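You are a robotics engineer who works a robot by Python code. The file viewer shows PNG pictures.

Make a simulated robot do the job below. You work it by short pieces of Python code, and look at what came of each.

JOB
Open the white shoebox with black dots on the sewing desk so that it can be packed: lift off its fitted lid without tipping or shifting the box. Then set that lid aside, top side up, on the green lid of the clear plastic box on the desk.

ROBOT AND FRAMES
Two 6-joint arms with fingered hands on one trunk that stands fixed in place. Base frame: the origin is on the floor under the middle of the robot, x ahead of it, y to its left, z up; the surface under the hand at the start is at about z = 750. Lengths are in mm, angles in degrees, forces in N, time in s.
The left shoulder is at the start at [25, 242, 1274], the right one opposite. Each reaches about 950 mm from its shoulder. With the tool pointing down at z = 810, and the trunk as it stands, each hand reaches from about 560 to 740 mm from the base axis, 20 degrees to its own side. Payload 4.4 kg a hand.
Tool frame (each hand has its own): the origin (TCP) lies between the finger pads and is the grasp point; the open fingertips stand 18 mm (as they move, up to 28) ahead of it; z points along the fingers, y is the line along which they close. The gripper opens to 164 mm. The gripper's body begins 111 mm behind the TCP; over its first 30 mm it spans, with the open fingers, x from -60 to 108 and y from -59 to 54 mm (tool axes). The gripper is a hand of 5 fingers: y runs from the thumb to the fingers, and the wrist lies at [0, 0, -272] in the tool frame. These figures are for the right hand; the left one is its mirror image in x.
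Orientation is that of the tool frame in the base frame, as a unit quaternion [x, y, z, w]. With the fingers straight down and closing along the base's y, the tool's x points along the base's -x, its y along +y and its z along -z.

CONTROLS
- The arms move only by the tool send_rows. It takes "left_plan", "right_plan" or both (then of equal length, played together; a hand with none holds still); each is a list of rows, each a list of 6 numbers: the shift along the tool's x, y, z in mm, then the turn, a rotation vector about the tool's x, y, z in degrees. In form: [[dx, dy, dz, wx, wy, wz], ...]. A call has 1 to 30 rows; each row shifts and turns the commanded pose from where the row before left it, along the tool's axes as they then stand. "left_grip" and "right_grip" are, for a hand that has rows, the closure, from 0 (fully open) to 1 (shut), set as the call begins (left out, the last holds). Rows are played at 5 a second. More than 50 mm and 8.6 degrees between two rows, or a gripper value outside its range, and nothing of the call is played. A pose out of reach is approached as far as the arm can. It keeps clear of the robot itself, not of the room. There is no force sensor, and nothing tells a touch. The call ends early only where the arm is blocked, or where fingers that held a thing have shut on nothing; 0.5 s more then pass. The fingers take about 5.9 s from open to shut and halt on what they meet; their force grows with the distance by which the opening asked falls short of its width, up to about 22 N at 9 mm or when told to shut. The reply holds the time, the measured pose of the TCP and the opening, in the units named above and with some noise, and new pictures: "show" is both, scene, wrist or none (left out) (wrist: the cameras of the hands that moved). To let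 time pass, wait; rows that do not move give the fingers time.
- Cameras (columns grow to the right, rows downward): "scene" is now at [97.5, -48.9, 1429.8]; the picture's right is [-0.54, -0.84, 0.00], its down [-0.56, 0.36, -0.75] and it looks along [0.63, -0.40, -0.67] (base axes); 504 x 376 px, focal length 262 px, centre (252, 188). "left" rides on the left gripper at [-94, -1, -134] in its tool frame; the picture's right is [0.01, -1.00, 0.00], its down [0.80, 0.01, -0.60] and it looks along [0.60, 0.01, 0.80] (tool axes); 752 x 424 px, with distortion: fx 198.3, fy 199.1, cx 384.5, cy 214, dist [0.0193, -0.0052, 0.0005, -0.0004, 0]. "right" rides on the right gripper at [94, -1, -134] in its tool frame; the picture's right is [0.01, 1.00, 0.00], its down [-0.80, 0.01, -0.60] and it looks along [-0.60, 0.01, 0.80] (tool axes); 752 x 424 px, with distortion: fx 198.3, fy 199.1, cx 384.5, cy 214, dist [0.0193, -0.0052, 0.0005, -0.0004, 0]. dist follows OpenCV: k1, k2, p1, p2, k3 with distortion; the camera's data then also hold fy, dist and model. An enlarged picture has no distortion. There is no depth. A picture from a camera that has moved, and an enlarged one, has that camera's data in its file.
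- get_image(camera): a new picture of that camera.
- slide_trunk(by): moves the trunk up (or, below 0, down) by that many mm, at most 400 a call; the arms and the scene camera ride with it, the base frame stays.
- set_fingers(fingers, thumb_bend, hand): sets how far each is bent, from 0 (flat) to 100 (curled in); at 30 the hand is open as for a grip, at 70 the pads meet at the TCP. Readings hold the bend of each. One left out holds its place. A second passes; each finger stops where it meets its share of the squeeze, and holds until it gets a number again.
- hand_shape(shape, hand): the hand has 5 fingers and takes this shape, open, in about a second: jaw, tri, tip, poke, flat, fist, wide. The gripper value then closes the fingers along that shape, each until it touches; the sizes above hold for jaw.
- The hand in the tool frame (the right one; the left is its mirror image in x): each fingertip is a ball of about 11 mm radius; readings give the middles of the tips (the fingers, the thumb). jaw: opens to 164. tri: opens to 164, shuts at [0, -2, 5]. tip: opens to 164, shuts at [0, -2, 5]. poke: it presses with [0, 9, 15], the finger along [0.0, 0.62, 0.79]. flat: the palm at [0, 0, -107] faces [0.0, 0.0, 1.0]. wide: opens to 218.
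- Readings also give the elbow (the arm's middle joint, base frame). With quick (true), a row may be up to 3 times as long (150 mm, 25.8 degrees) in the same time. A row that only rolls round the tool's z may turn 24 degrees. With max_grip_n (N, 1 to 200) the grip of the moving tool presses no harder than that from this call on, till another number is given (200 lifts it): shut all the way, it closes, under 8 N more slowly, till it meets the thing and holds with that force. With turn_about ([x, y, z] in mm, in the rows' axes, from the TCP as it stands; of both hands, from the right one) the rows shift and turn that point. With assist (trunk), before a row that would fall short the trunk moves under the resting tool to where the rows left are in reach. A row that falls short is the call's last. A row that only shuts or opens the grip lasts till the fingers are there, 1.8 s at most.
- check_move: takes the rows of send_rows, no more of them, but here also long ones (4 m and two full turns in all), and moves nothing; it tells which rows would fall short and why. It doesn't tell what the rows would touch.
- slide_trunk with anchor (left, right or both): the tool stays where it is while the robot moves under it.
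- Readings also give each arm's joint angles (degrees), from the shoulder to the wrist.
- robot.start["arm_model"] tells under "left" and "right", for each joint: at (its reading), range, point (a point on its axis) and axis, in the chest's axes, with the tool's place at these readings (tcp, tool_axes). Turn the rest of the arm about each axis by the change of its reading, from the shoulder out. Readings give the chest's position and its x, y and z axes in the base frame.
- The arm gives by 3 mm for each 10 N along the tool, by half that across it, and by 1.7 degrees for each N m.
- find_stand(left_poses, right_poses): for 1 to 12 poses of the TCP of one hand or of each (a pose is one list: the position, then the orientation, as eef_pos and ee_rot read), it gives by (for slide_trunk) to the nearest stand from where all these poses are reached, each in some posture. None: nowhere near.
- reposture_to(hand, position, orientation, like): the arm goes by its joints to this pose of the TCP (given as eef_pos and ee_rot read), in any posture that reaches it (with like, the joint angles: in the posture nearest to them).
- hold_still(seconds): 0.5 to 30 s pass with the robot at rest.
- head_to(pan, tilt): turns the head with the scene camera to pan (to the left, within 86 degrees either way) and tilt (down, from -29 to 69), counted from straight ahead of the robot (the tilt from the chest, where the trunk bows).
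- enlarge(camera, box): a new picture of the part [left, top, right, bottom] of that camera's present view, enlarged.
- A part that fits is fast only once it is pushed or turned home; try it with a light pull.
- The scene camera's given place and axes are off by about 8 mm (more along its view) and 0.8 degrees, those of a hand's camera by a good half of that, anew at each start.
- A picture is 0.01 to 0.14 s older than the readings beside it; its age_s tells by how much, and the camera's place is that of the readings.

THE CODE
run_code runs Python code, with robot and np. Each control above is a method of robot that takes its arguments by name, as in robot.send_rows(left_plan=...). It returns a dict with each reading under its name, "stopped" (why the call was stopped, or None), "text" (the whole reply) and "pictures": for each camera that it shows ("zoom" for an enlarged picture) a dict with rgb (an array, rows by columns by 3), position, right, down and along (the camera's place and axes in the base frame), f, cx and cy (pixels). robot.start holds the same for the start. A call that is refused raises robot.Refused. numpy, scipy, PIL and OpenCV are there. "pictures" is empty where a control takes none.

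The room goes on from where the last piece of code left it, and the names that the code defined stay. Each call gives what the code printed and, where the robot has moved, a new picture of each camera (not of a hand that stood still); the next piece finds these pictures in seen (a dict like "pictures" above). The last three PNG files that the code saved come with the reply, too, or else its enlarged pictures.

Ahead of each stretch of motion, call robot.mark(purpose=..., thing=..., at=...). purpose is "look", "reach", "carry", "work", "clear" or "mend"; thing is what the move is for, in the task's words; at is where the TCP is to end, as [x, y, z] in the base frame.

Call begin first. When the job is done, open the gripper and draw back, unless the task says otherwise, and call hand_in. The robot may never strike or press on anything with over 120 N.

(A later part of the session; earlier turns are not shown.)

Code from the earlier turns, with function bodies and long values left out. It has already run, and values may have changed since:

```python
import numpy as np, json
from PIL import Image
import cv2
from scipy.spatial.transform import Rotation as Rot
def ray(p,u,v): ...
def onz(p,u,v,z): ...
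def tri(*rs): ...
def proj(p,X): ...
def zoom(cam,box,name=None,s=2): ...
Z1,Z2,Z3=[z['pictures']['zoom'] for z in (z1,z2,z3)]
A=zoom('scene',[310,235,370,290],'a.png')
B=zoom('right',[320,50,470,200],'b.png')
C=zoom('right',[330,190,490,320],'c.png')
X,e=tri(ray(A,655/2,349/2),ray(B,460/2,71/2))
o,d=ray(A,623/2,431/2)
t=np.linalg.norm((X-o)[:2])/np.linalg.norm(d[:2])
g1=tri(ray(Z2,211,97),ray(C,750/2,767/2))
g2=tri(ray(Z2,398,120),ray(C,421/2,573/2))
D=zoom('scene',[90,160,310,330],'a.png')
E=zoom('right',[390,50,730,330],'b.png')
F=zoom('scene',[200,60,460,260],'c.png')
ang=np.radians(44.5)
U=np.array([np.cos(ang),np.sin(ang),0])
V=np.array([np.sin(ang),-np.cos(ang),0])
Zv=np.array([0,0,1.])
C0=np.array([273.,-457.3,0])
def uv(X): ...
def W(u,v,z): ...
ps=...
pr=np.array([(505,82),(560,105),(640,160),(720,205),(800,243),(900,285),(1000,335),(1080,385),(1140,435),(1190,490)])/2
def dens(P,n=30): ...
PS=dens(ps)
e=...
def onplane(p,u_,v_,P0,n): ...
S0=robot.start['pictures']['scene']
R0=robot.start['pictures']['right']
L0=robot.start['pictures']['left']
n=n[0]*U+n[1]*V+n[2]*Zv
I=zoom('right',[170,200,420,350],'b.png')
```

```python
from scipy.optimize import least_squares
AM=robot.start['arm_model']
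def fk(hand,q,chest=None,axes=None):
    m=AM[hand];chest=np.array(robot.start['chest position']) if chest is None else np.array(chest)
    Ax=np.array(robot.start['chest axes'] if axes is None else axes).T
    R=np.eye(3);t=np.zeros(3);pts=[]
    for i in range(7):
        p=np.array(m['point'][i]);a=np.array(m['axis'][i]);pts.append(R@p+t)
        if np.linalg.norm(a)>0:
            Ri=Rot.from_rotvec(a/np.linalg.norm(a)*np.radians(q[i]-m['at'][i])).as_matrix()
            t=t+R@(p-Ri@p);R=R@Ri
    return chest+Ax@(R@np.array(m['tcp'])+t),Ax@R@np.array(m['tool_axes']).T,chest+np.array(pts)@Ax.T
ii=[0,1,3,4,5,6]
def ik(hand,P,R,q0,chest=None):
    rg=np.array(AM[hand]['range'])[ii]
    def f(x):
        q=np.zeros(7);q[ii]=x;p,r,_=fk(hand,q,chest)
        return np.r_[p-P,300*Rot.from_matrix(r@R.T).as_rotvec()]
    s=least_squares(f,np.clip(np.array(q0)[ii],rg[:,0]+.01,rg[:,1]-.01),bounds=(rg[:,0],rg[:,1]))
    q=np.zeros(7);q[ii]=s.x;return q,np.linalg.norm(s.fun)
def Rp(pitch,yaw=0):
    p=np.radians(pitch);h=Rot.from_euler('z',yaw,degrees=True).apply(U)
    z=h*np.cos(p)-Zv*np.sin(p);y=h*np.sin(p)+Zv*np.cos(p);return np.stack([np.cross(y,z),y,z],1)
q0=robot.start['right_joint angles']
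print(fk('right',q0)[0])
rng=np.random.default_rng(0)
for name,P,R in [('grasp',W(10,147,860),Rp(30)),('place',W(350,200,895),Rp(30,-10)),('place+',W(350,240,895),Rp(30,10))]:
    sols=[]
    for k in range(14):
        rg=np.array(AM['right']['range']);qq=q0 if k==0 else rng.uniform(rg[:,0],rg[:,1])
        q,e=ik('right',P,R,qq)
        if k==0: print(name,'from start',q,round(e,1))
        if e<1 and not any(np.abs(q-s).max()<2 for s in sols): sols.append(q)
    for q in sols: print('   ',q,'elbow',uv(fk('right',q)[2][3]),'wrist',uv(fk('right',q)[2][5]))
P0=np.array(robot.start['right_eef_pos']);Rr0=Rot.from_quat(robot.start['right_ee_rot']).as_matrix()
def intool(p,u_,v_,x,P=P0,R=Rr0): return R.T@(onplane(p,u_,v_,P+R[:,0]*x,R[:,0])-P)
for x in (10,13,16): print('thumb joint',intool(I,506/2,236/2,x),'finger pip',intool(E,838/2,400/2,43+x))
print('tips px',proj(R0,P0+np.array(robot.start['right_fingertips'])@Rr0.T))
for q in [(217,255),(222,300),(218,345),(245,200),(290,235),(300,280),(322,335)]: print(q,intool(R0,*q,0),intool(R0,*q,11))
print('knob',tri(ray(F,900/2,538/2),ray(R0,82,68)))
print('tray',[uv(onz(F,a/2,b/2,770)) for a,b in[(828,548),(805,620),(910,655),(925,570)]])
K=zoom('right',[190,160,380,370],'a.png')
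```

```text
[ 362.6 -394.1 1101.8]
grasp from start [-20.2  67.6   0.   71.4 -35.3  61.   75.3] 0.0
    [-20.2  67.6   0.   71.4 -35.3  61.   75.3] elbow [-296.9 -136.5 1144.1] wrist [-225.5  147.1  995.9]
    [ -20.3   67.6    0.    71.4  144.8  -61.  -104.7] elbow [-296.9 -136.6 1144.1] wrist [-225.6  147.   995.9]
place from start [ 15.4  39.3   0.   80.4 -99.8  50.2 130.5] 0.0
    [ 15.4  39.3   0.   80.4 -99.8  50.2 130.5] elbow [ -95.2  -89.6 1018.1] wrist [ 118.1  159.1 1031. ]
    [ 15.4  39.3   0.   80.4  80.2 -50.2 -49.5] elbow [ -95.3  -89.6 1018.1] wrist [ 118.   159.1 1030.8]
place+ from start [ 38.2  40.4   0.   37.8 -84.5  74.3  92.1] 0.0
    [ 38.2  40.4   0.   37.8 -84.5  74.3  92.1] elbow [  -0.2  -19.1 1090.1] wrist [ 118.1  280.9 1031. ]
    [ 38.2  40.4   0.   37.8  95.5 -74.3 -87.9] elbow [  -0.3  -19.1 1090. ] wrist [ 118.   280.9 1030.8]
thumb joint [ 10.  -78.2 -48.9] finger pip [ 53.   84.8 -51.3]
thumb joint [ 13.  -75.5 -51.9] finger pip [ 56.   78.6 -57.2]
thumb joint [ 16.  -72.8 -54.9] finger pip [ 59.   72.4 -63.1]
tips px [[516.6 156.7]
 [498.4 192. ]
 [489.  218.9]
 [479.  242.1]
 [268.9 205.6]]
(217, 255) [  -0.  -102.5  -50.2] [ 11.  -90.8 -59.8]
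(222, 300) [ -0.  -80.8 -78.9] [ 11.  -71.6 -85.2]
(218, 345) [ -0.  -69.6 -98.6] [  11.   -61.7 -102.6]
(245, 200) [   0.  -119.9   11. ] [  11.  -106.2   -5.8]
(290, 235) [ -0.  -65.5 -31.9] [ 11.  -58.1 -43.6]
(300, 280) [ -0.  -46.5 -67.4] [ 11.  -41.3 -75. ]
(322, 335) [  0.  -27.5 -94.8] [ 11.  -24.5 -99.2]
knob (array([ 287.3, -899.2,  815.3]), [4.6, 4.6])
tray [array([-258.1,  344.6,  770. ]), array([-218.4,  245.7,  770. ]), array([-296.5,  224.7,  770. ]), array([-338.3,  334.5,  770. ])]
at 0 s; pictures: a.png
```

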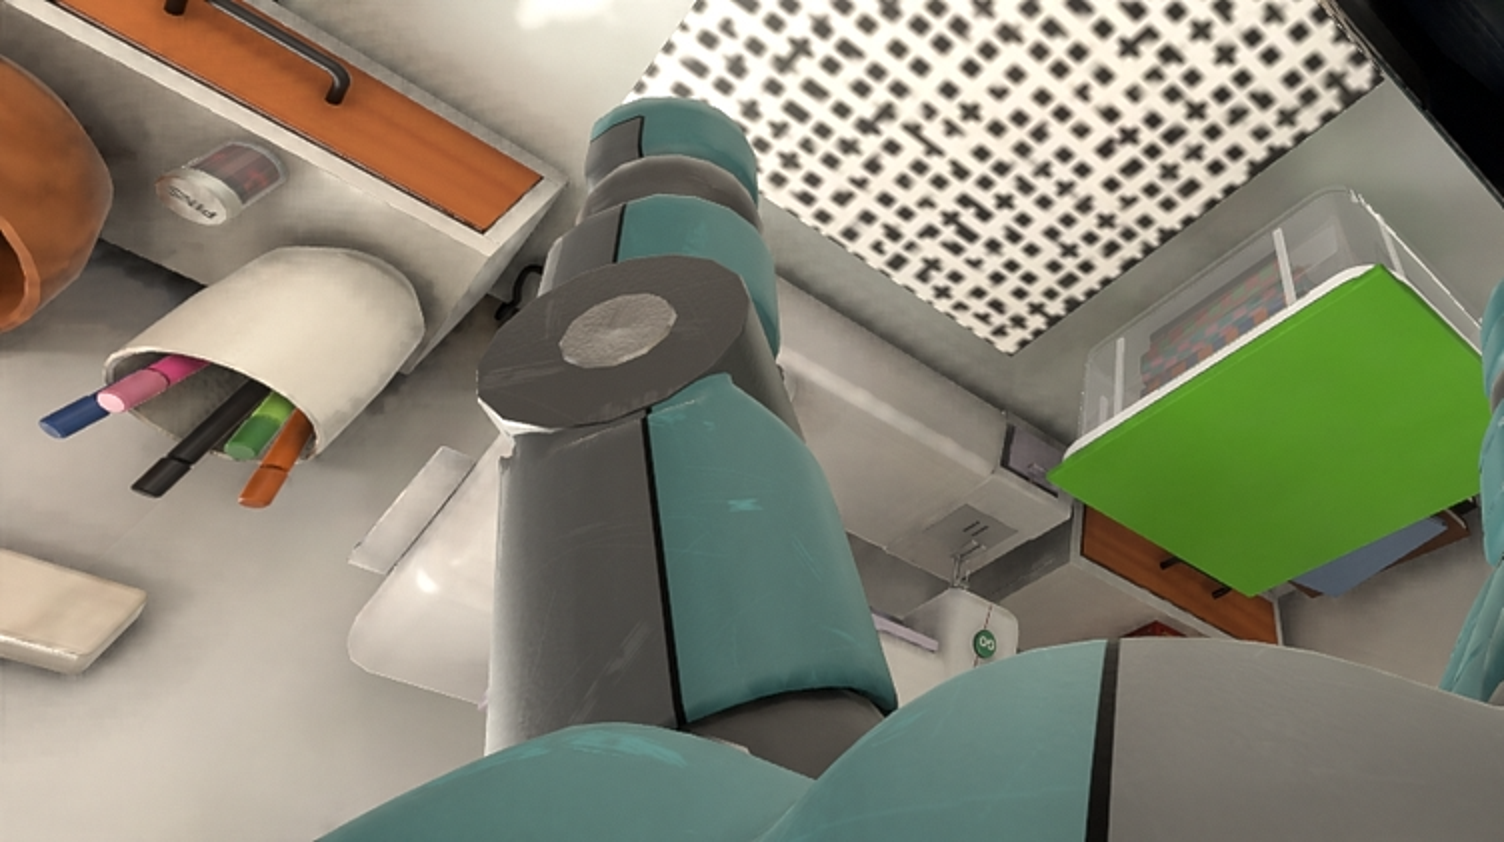

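```python
from scipy.spatial.transform import Slerp
def state(n=6):
    rs=[robot.get_image(camera='right') for _ in range(n)]
    return rs
rs=state(3);print([k for k in rs[0]]);print([ (r['pictures']['right']['position'],list(r['pictures']['right']['along'])) for r in rs])
ref0={'right':[zoom('right',b) for b in ([250,55,450,167],[250,145,450,257],[340,200,490,320])],
      'scene':[zoom('scene',b) for b in ([245,175,365,265],[245,205,365,295],[150,135,260,217])]}
def plan(P,R,poses):
    rows=[]
    for p,r in poses:
        rows.append(np.r_[R.T@(p-P),Rot.from_matrix(R.T@r).as_rotvec(degrees=True)].round(3).tolist());P,R=p,r
    return rows
def ease(n): t=np.arange(1,n+1)/n; return t*t*(3-2*t)*0.7+0.3*t
def bez(pts,t):
    pts=[np.array(p,float) for p in pts]
    while len(pts)>1: pts=[a+(b-a)*t for a,b in zip(pts,pts[1:])]
    return pts[0]
def path(pts,Ra,Rb,n):
    sl=Slerp([0,1],Rot.from_matrix([Ra,Rb]));return [(bez(pts,t),sl(min(t,1)).as_matrix()) for t in ease(n)]
P1=W(-60,147,905);R1=Rp(36)
poses=path([P0,W(-40,90,1020),P1],Rr0,R1,16)
q=q0;im=S0['rgb'].copy();im=cv2.copyMakeBorder(im,150,100,0,300,cv2.BORDER_CONSTANT)
for p,r in poses:
    q,e=ik('right',p,r,q);J_=fk('right',q)[2];print(uv(p),q,round(e,1),uv(J_[3]),uv(J_[5]))
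    px=proj(S0,np.array([p,J_[5],J_[3]]))+[0,150]
    cv2.polylines(im,[np.clip(px,-3000,3000).astype(np.int32)],False,(255,0,0),1)
Image.fromarray(im).save('a.png')
rows=plan(P0,Rr0,poses);print(robot.check_move(right_plan=rows)['text'])
zoom('scene',[340,0,504,330],'b.png');zoom('right',[0,0,260,424],'c.png');
```

```text
['stopped', 'text', 'taken', 'pictures']
[(array([ 273.2, -394.8, 1233.5]), [np.float64(0.5988), np.float64(0.0059), np.float64(-0.8009)]), (array([ 273.2, -394.8, 1233.5]), [np.float64(0.5988), np.float64(0.0059), np.float64(-0.8009)]), (array([ 273.2, -394.8, 1233.5]), [np.float64(0.5988), np.float64(0.0059), np.float64(-0.8009)])]
[ 104.5   24.6 1096.1] [-10.  136.1   0.  120.5 -51.1  57.9 111.7] 0.0 [-157.9 -109.7 1520.5] [  98.    27.3 1367.9]
[  92.5   30.2 1089.4] [ -3.2 120.9   0.  120.8 -62.1  68.4 118.8] 0.0 [-213.9  -85.5 1453.1] [  75.9   36.7 1360.7]
[  77.6   37.5 1080.5] [  0.4 110.5   0.  118.6 -67.7  76.3 121.4] 12.8 [-236.1  -69.1 1397.3] [  63.6   55.1 1349.7]
[  60.8   46.  1069.6] [ -3.7 110.5   0.  114.4 -65.4  73.8 118. ] 29.0 [-236.6  -68.7 1395.3] [  49.2   80.  1334.7]
[  43.1   55.5 1056.9] [ -8.7 110.6   0.  109.1 -61.5  70.6 112.7] 44.0 [-237.4  -68.5 1392.9] [  26.9  109.3 1315.2]
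[  25.4   65.7 1042.8] [-15.  110.6   0.  102.7 -55.1  67.  104.9] 55.6 [-238.5  -68.3 1390. ] [  -6.   140.3 1290.6]
[   8.5   76.3 1027.5] [-22.6 110.6   0.   95.8 -45.7  63.4  94.5] 61.6 [-240.2  -68.5 1386.5] [ -49.9  167.2 1261.1]
[  -6.9   87.  1011.4] [-31.2 110.7   0.   89.7 -33.5  60.2  82.4] 60.8 [-242.4  -69.1 1382.8] [-100.6  183.2 1228.7]
[-20.4  97.5 994.7] [-39.9 110.7   0.   85.3 -20.1  58.   70.4] 53.4 [-245.1  -70.2 1379.3] [-149.5  185.3 1197.4]
[-31.9 107.6 978. ] [-47.8 110.7   0.   83.   -7.4  56.5  60.1] 40.7 [-247.8  -71.5 1376.4] [-189.6  177.  1170.6]
[-41.1 117.  961.6] [-54.1 110.7   0.   82.2   3.6  55.6  52.2] 25.0 [-250.1  -72.9 1374.4] [-219.1  163.6 1149.5]
[-48.1 125.6 946.2] [-58.9 110.7   0.   82.3  12.5  55.1  46.5] 8.3 [-251.9  -74.1 1373. ] [-239.3  149.5 1133.6]
[-53.2 133.  932.3] [-47.2  98.1   0.   81.4  -4.4  54.7  58.7] 0.0 [-297.1 -103.3 1325.9] [-254.3  144.  1115.1]
[-56.7 139.2 920.4] [-39.6  89.6   0.   78.  -14.2  57.5  65.4] 0.0 [-314.4 -118.6 1281.2] [-266.5  145.8 1093.2]
[-58.8 144.  911.1] [-35.7  84.8   0.   75.2 -18.3  59.6  68.1] 0.0 [-319.  -125.7 1253.2] [-275.   146.7 1076.1]
[-60. 147. 905.] [-33.5  82.1   0.   73.3 -20.2  60.9  69.3] 0.0 [-319.8 -129.3 1236.7] [-280.   147.1 1064.8]
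right hand would fall short: row 3, 4, 5, 6, 7, 8, 9, 10, 11, 12, 13, 14, 15, 16 (row 3: the arm can't take that pose from this posture; short by 19.0 mm and 4.0 degrees; another posture of the arm reaches the last pose; with assist the robot looks for a place from which the rows are in reach)
right fingertips at the last pose, as now bent (base frame): [[343.0, -533.0, 977.0], [364.0, -554.0, 977.0], [383.0, -574.0, 977.0], [404.0, -594.0, 977.0], [293.0, -643.0, 826.0]]
at 0 s; pictures: scene, a.png, b.png, c.png
```

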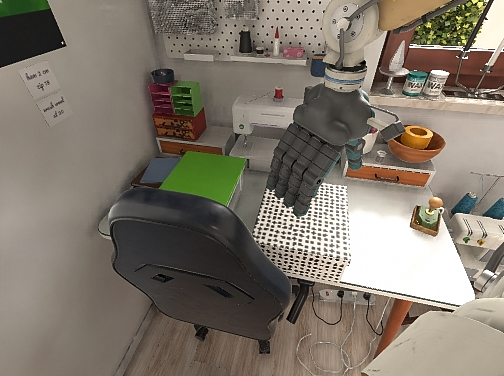

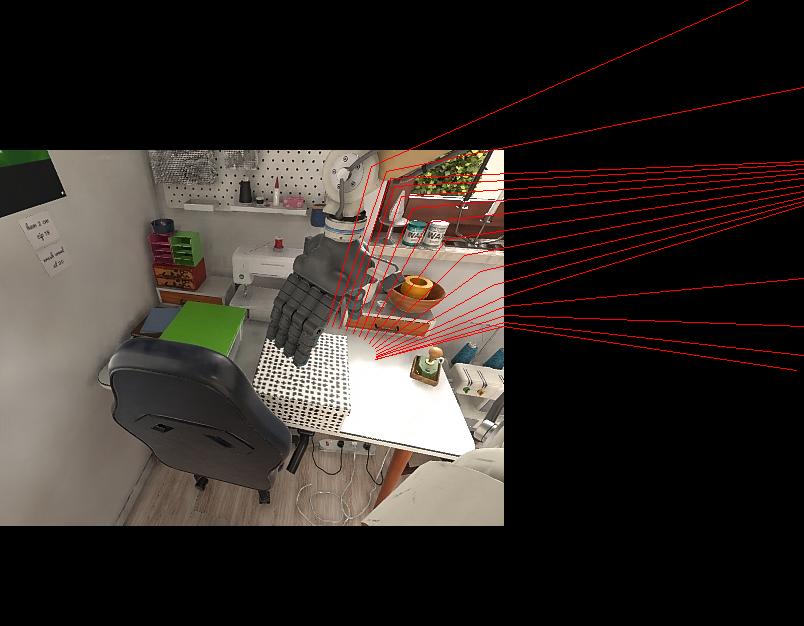

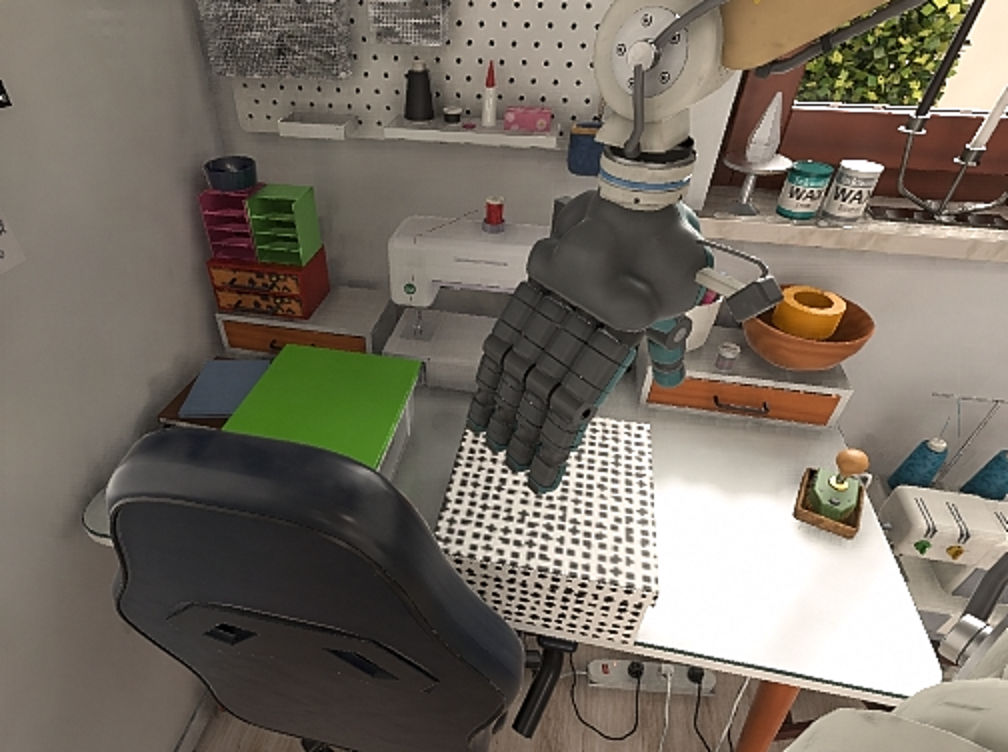

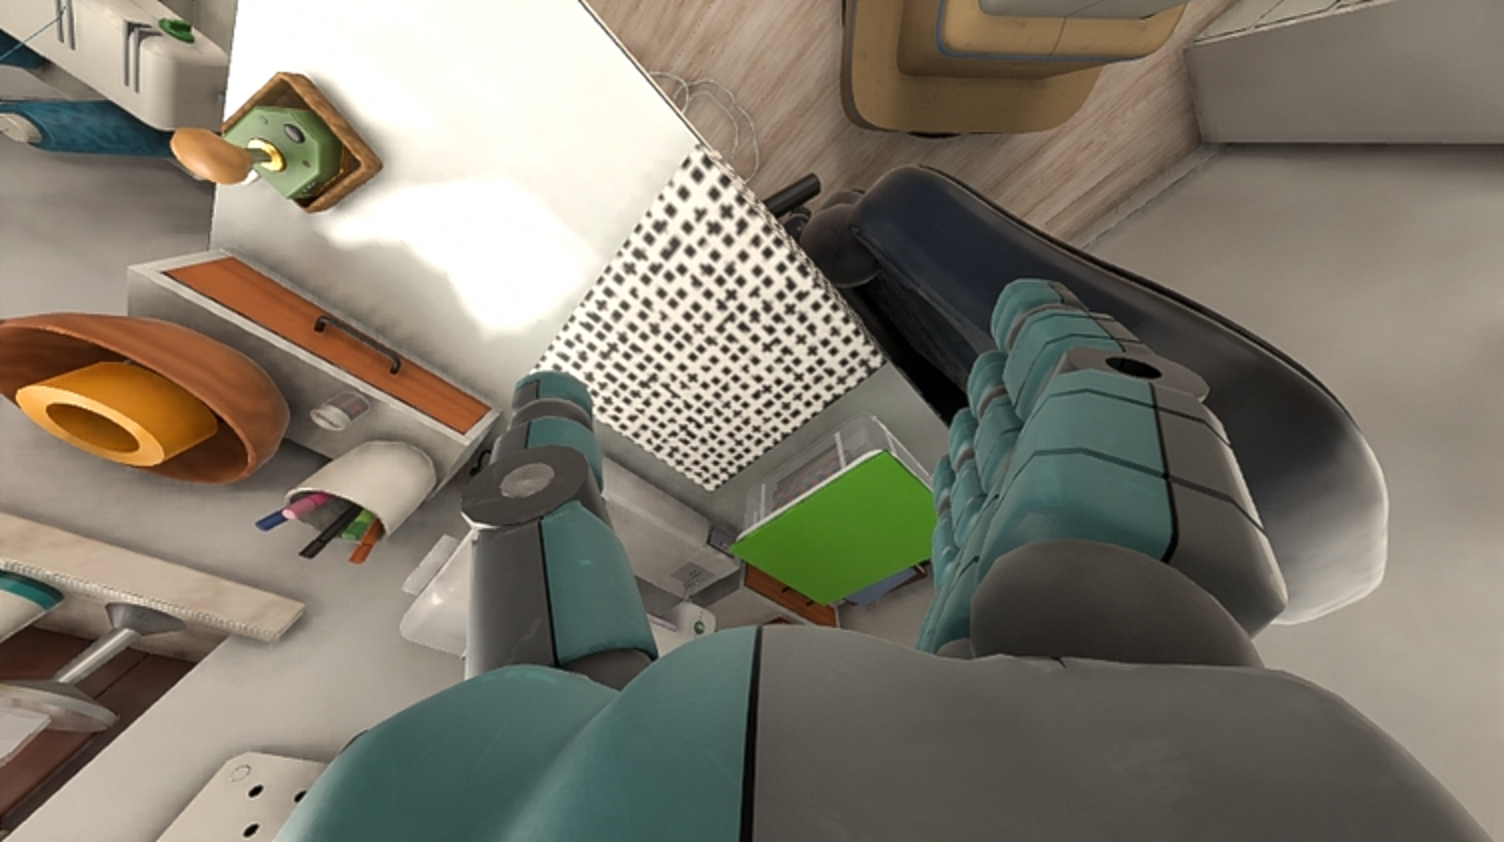

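```python
P1=W(-70,135,950);R1=Rp(40)
q1,e=ik('right',P1,R1,[-33.5,82.1,0,73.3,-20.2,60.9,69.3]);print(q1,e)
for P1,R1 in [(W(-70,140,920),Rp(36)),(W(-50,140,925),Rp(36))]:
    q1,e=ik('right',P1,R1,[-33.5,82.1,0,73.3,-20.2,60.9,69.3]);print(q1,e)
    tips=np.array(robot.start['right_fingertips'])
    for t in np.linspace(0,1,11):
        p,r,J_=fk('right',np.array(q0)*(1-t)+q1*t)
        print(uv(p),'thumb',uv(p+r@tips[4]),'fing',uv(p+r@tips[0]),'elb',uv(J_[3]),'wr',uv(J_[5]))
print(proj(L0,np.array([W(-320,-130,z) for z in (0,300,600,900)])))
zoom('left',[590,60,752,330],'a.png');
```

```text
[-65.7 110.7   0.   79.7  25.   59.8  43.4] 1.8104717875289622
[-39.5  86.7   0.   75.  -11.9  60.4  64.6] 3.627419470241386e-13
[ 108.2   17.7 1101.8] thumb [  40.9   86.5 1098.4] fing [ 143.4  -79.4 1094.9] elb [-141.7 -119.8 1536.6] wr [ 107.7   17.2 1373.7]
[ 112.9   27.2 1089. ] thumb [  43.5   92.3 1073.6] fing [ 152.2  -68.4 1094.1] elb [-158.2 -100.9 1511.9] wr [  88.7   51.1 1358.8]
[ 114.    38.7 1076. ] thumb [  43.5   98.6 1049.1] fing [ 156.9  -54.  1092.6] elb [-175.6  -86.  1485.4] wr [  64.5   83.2 1339.7]
[ 111.    52.  1062.2] thumb [  40.1  105.5 1024.7] fing [ 157.   -36.5 1089.7] elb [-193.6  -75.4 1457.6] wr [  35.   112.3 1316.3]
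[ 103.2   66.8 1047.3] thumb [  33.   113.  1000.1] fing [ 152.   -16.4 1084.7] elb [-212.2  -69.2 1428.9] wr [   0.4  137.4 1288.9]
[  90.1   82.6 1030.8] thumb [ 21.3 120.8 975.1] fing [ 141.1    5.4 1077. ] elb [-231.1  -67.7 1400. ] wr [ -39.2  157.1 1258.2]
[  71.1   98.6 1012.5] thumb [  4.5 128.5 949.6] fing [ 124.1   27.8 1066.3] elb [-250.1  -70.7 1371.3] wr [ -83.3  170.4 1224.6]
[ 45.8 113.6 992.2] thumb [-18.  135.3 923.2] fing [ 100.5   49.6 1052.3] elb [-268.8  -78.3 1343.3] wr [-131.2  176.1 1188.9]
[ 13.8 126.4 969.8] thumb [-46.7 140.4 896.1] fing [  70.4   69.5 1035.1] elb [-287.1  -90.4 1316.3] wr [-182.3  173.4 1152.2]
[-24.8 135.7 945.6] thumb [-81.9 142.4 868.3] fing [  33.7   85.8 1014.8] elb [-304.5 -106.7 1290.9] wr [-235.6  161.6 1115.5]
[-70. 140. 920.] thumb [-123.9  140.2  840.1] fing [ -9.3  97.1 992. ] elb [-320.7 -127.1 1267.4] wr [-290.   140.1 1079.8]
[-39.7  88.3   0.   78.2 -10.8  57.4  65.5] 3.340736364958605e-11
[ 108.2   17.7 1101.8] thumb [  40.9   86.5 1098.4] fing [ 143.4  -79.4 1094.9] elb [-141.7 -119.8 1536.6] wr [ 107.7   17.2 1373.7]
[ 113.7   25.2 1088.4] thumb [  44.5   90.4 1072.9] fing [ 152.9  -70.4 1093.6] elb [-157.5 -101.2 1512.5] wr [  89.4   49.4 1358.1]
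[ 116.1   35.  1075. ] thumb [  45.7   95.  1048. ] fing [ 158.8  -57.7 1091.9] elb [-174.3  -86.4 1486.7] wr [  66.2   79.9 1338.6]
[ 114.7   46.9 1061.3] thumb [  44.1  100.5 1023.6] fing [ 160.5  -41.7 1089. ] elb [-191.8  -75.8 1459.7] wr [  38.3  107.6 1315.1]
[ 108.9   60.6 1046.8] thumb [ 38.9 106.9 999.4] fing [ 157.3  -22.7 1084.4] elb [-209.9  -69.4 1431.9] wr [   5.5  131.6 1288.1]
[  98.    75.9 1031. ] thumb [ 29.5 114.2 975.1] fing [ 148.7   -1.5 1077.3] elb [-228.4  -67.5 1403.9] wr [ -31.9  150.6 1258. ]
[  81.4   91.8 1013.5] thumb [ 15.1 121.9 950.4] fing [ 134.1   20.9 1067.4] elb [-247.  -70. 1376.] wr [ -73.4  163.7 1225.2]
[ 58.6 107.4 994.2] thumb [ -5.  129.3 925.2] fing [ 113.1   43.3 1054.4] elb [-265.6  -76.9 1348.8] wr [-118.8  170.  1190.7]
[ 29.2 121.6 972.9] thumb [-31.2 135.7 899.1] fing [  85.6   64.5 1038.2] elb [-283.7  -88.1 1322.6] wr [-167.2  168.5 1155.1]
[ -7.  132.9 949.7] thumb [-64.1 139.8 872.4] fing [  51.4   82.9 1018.9] elb [-301.1 -103.4 1298. ] wr [-217.9  158.7 1119.5]
[-50. 140. 925.] thumb [-103.9  140.2  845.1] fing [ 10.7  97.1 997. ] elb [-317.6 -122.7 1275.1] wr [-270.   140.1 1084.8]
[[550.6 157.3]
 [596.7 182.9]
 [676.9 228. ]
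 [816.6 318.9]]
at 0 s; pictures: a.png
```

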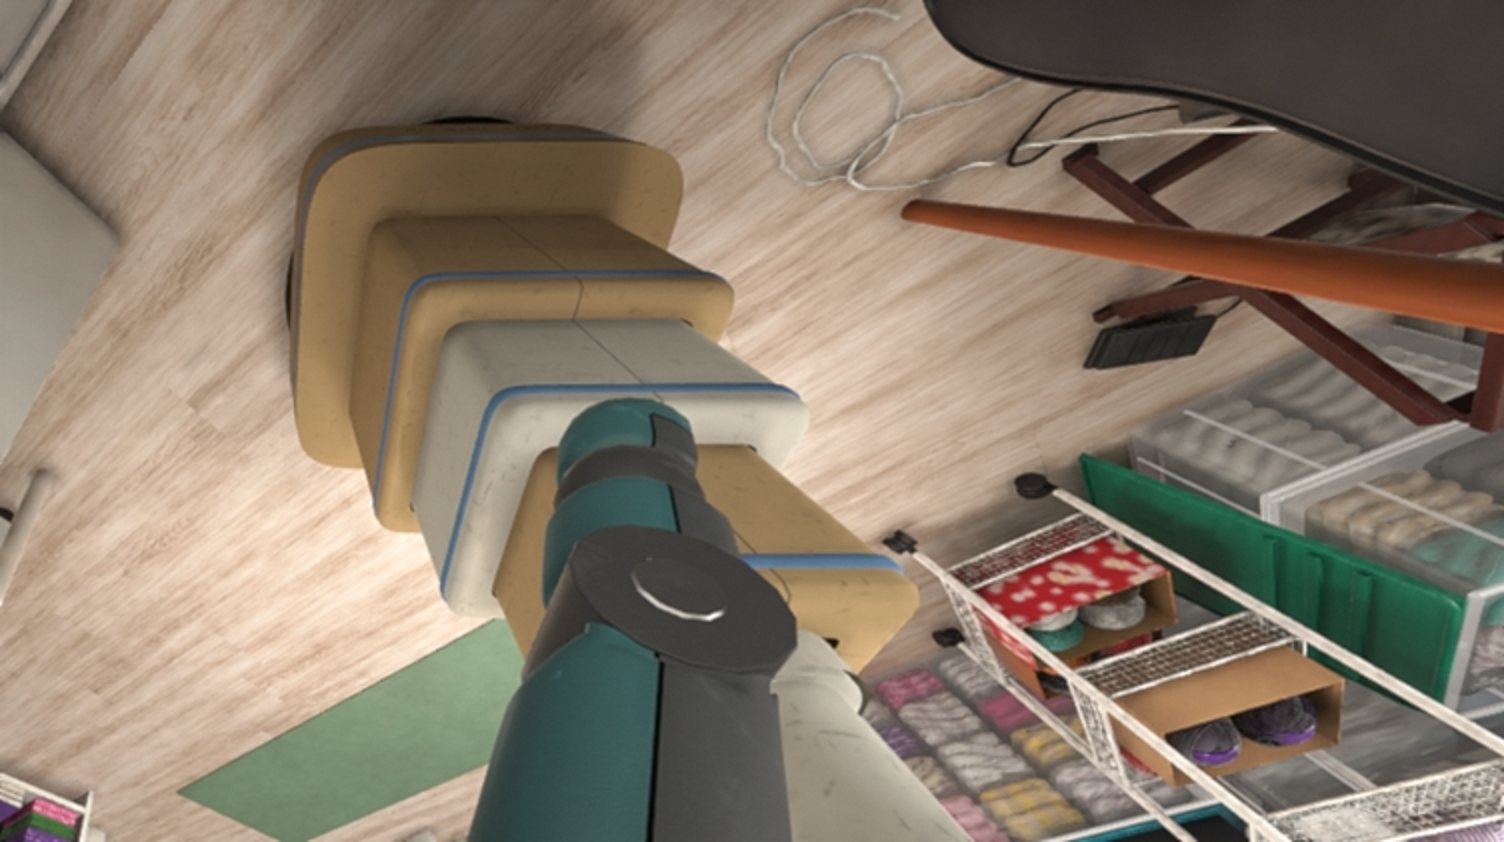

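```python
robot.mark(purpose='reach',thing='lid of the white shoebox with black dots',at=P1.round(1).tolist())
r=robot.reposture_to(hand='right',position=P1.tolist(),orientation=Rot.from_matrix(R1).as_quat().tolist(),like=q1.tolist())
print(r['text'])
```

```text
clock: 3.5
left_eef_pos: [289.5, 337.1, 950.7]
left_ee_rot: [0.0, 1.0, 0.0, -0.001]
left_gripper_width: 163.9
left_shape: jaw
left_bend: [30.0, 30.0]
left_fingertips: [[-42.7, 93.2, 6.1], [-14.4, 92.8, 6.9], [14.2, 93.3, 5.9], [42.6, 93.4, 5.8], [0.0, -96.8, 2.9]]
left_joint angles: [3.1, 59.5, 0.0, 141.4, -108.3, 114.7, -41.1]
left_elbow: [66.8, 547.6, 1094.5]
right_eef_pos: [335.6, -592.1, 924.8]
right_ee_rot: [0.342, 0.823, 0.419, 0.175]
right_gripper_width: 163.9
right_shape: jaw
right_bend: [30.0, 30.0]
right_fingertips: [[42.9, 93.9, 6.8], [13.5, 91.7, 7.2], [-14.0, 93.1, 7.0], [-43.0, 92.9, 7.2], [-0.2, -96.3, 3.4]]
right_joint angles: [-41.8, 89.9, 0.0, 79.1, -7.9, 56.7, 63.4]
right_elbow: [-37.2, -593.1, 1286.0]
trunk travel left (down, up): [-526.0, 216.0]
chest position: [6.6, -1.7, 1273.3]
chest axes: [[0.9999, 0.0, -0.0165], [0.0, 1.0, 0.0015], [0.0165, -0.0015, 0.9999]]
head pan, tilt: [-32.5, 41.7]
at 4 s; pictures: scene, right
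```

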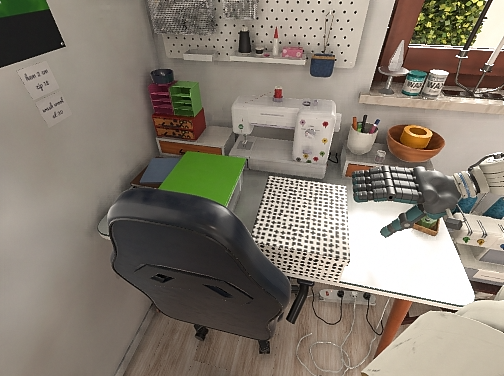

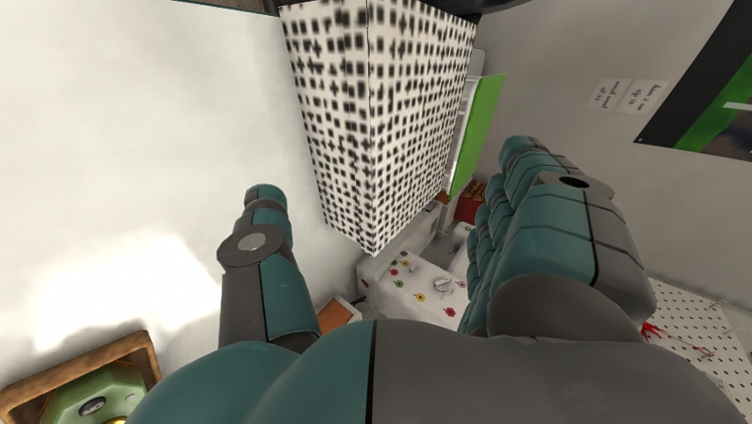

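```python
r1=r;seen1=seen
ref1={'right':[zoom('right',b) for b in ([275,0,515,135],[290,125,530,260],[305,200,425,268],[420,60,540,128],[400,140,520,208])],
      'scene':[zoom('scene',b) for b in ([243,168,363,258],[245,205,365,295],[150,135,260,217],[340,150,470,247])]}
def save(p,name,s=2,rot=0):
    im=Image.fromarray(p['rgb'] if isinstance(p,dict) else p); im=im.resize((im.width*s,im.height*s),Image.BICUBIC)
    (im.rotate(rot,expand=True) if rot else im).save(name)
save(ref1['right'][0],'a.png');save(ref1['right'][1],'b.png');save(ref1['right'][2],'c.png')
for p in (seen['right'],seen['scene']): print(p['position'],p['right'].tolist(),p['down'].tolist(),p['along'].tolist())
```

```text
[ 192.  -601.  1002.9] [0.4087, 0.4244, 0.8079] [0.2214, -0.9049, 0.3633] [0.8854, 0.0304, -0.4639]
[  95.9  -51.4 1429.8] [-0.5369, -0.8436, 0.0] [-0.5626, 0.358, -0.7452] [0.6287, -0.4001, -0.6668]
at 4 s; pictures: a.png, b.png, c.png
```

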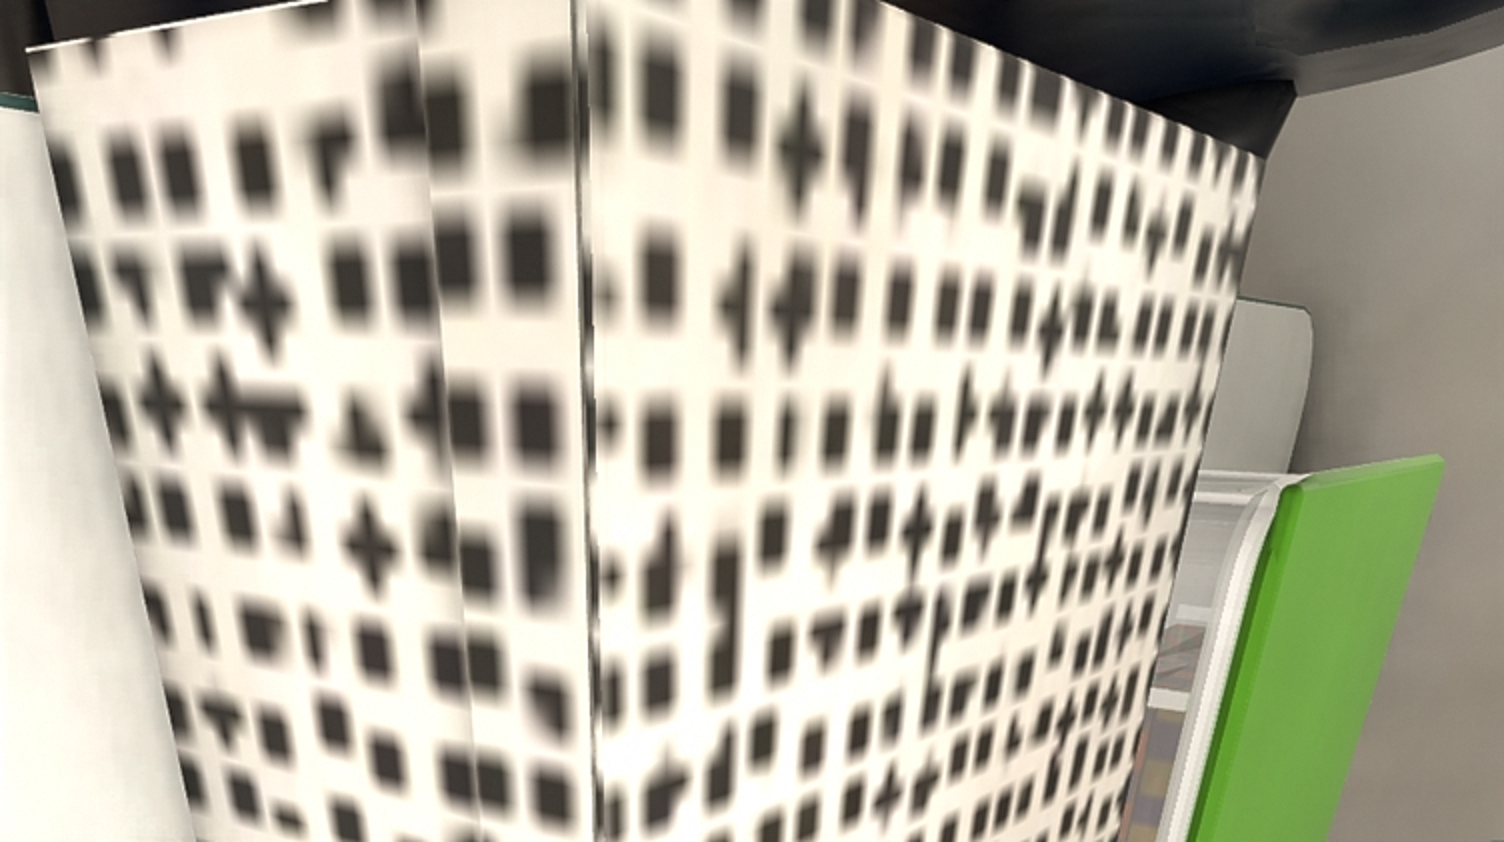

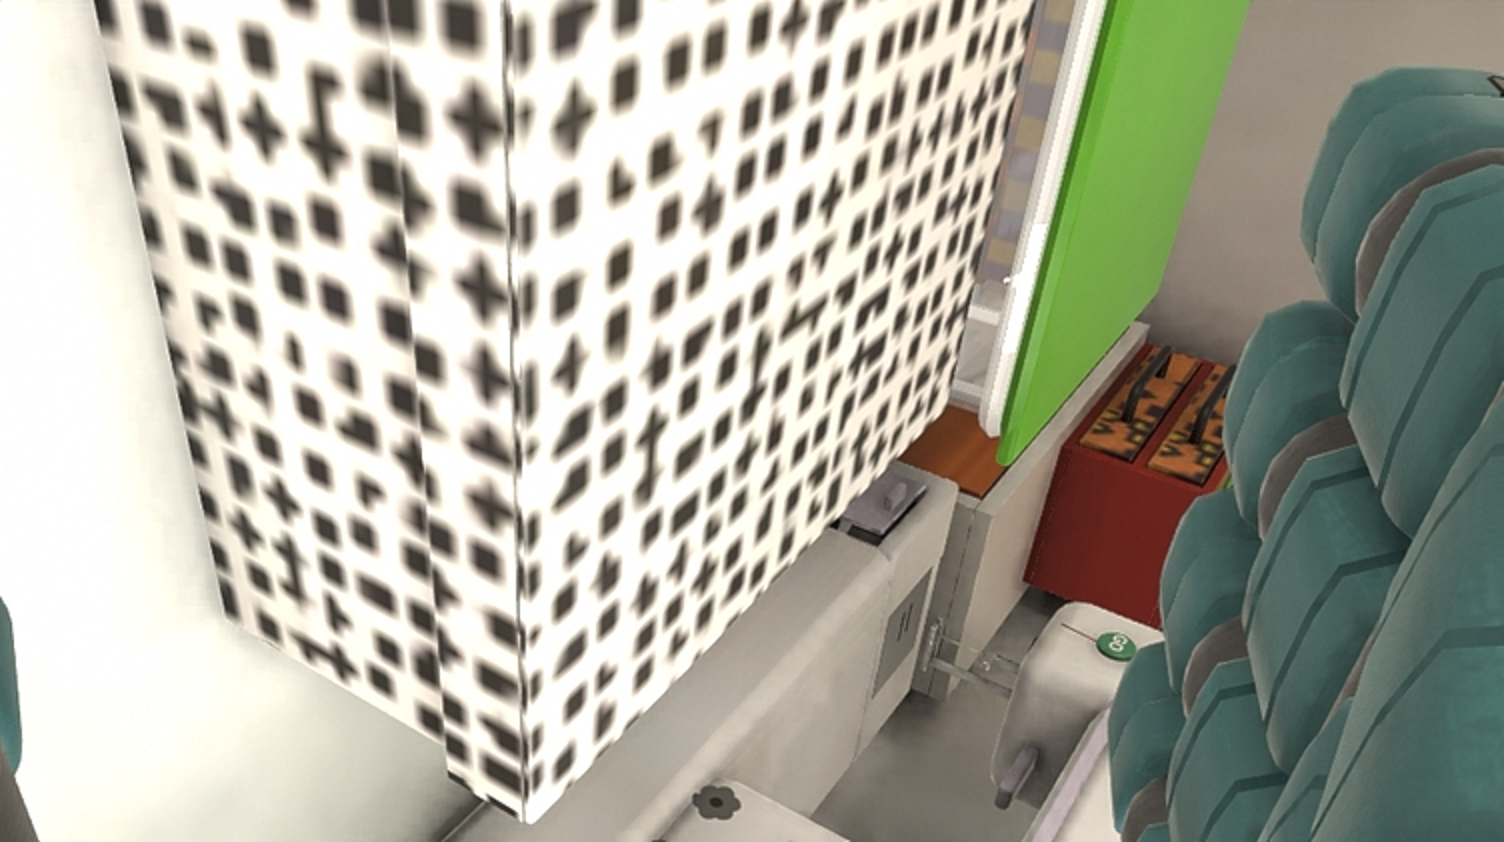

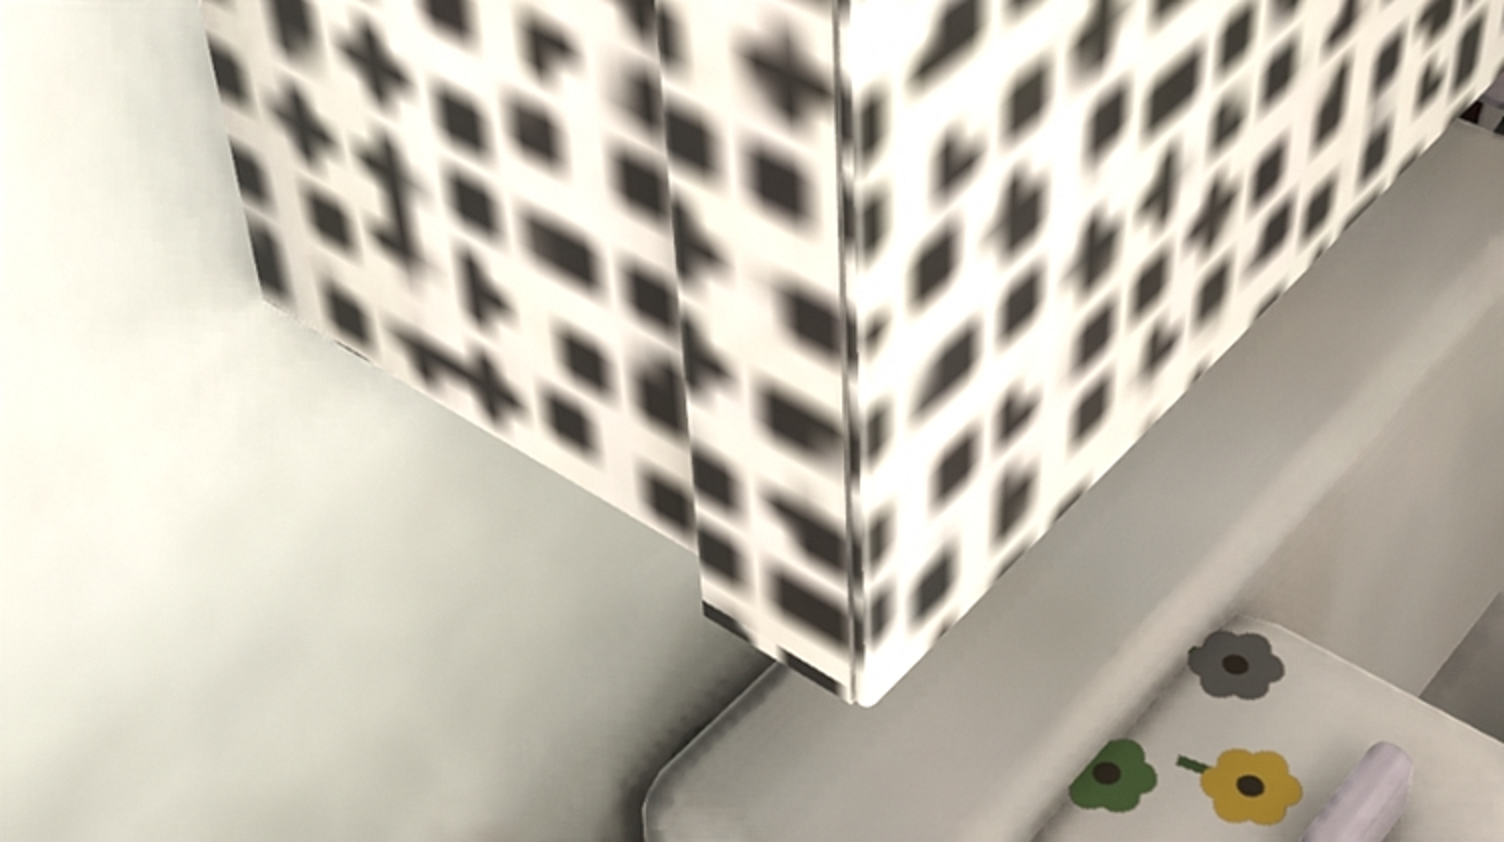

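```python
def rectify(p,O,a,b,ra,rb,s=3):
    aa,bb=np.meshgrid(np.arange(ra[0],ra[1],1/s),np.arange(rb[0],rb[1],1/s))
    X=O+aa[...,None]*a+bb[...,None]*b
    px=proj(p,X.reshape(-1,3)).reshape(*aa.shape,2).astype(np.float32)
    return cv2.remap(p['rgb'],px[...,0]-.5,px[...,1]-.5,cv2.INTER_CUBIC)
views=[('r0',ref0['right'][0]),('r0',ref0['right'][1]),('s1',ref1['scene'][0]),('s1',ref1['scene'][1]),('r1',ref1['right'][0]),('r1',ref1['right'][1])]
rect=[rectify(p,W(0,0,857),U,V,(-20,285),(-20,315),2) for _,p in views]
Image.fromarray(np.vstack([np.hstack(rect[0::2]),np.hstack(rect[1::2])])).save('a.png')
save(ref1['scene'][0],'b.png');save(ref1['scene'][3],'c.png')
```

```text
at 4 s; pictures: a.png, b.png, c.png
```

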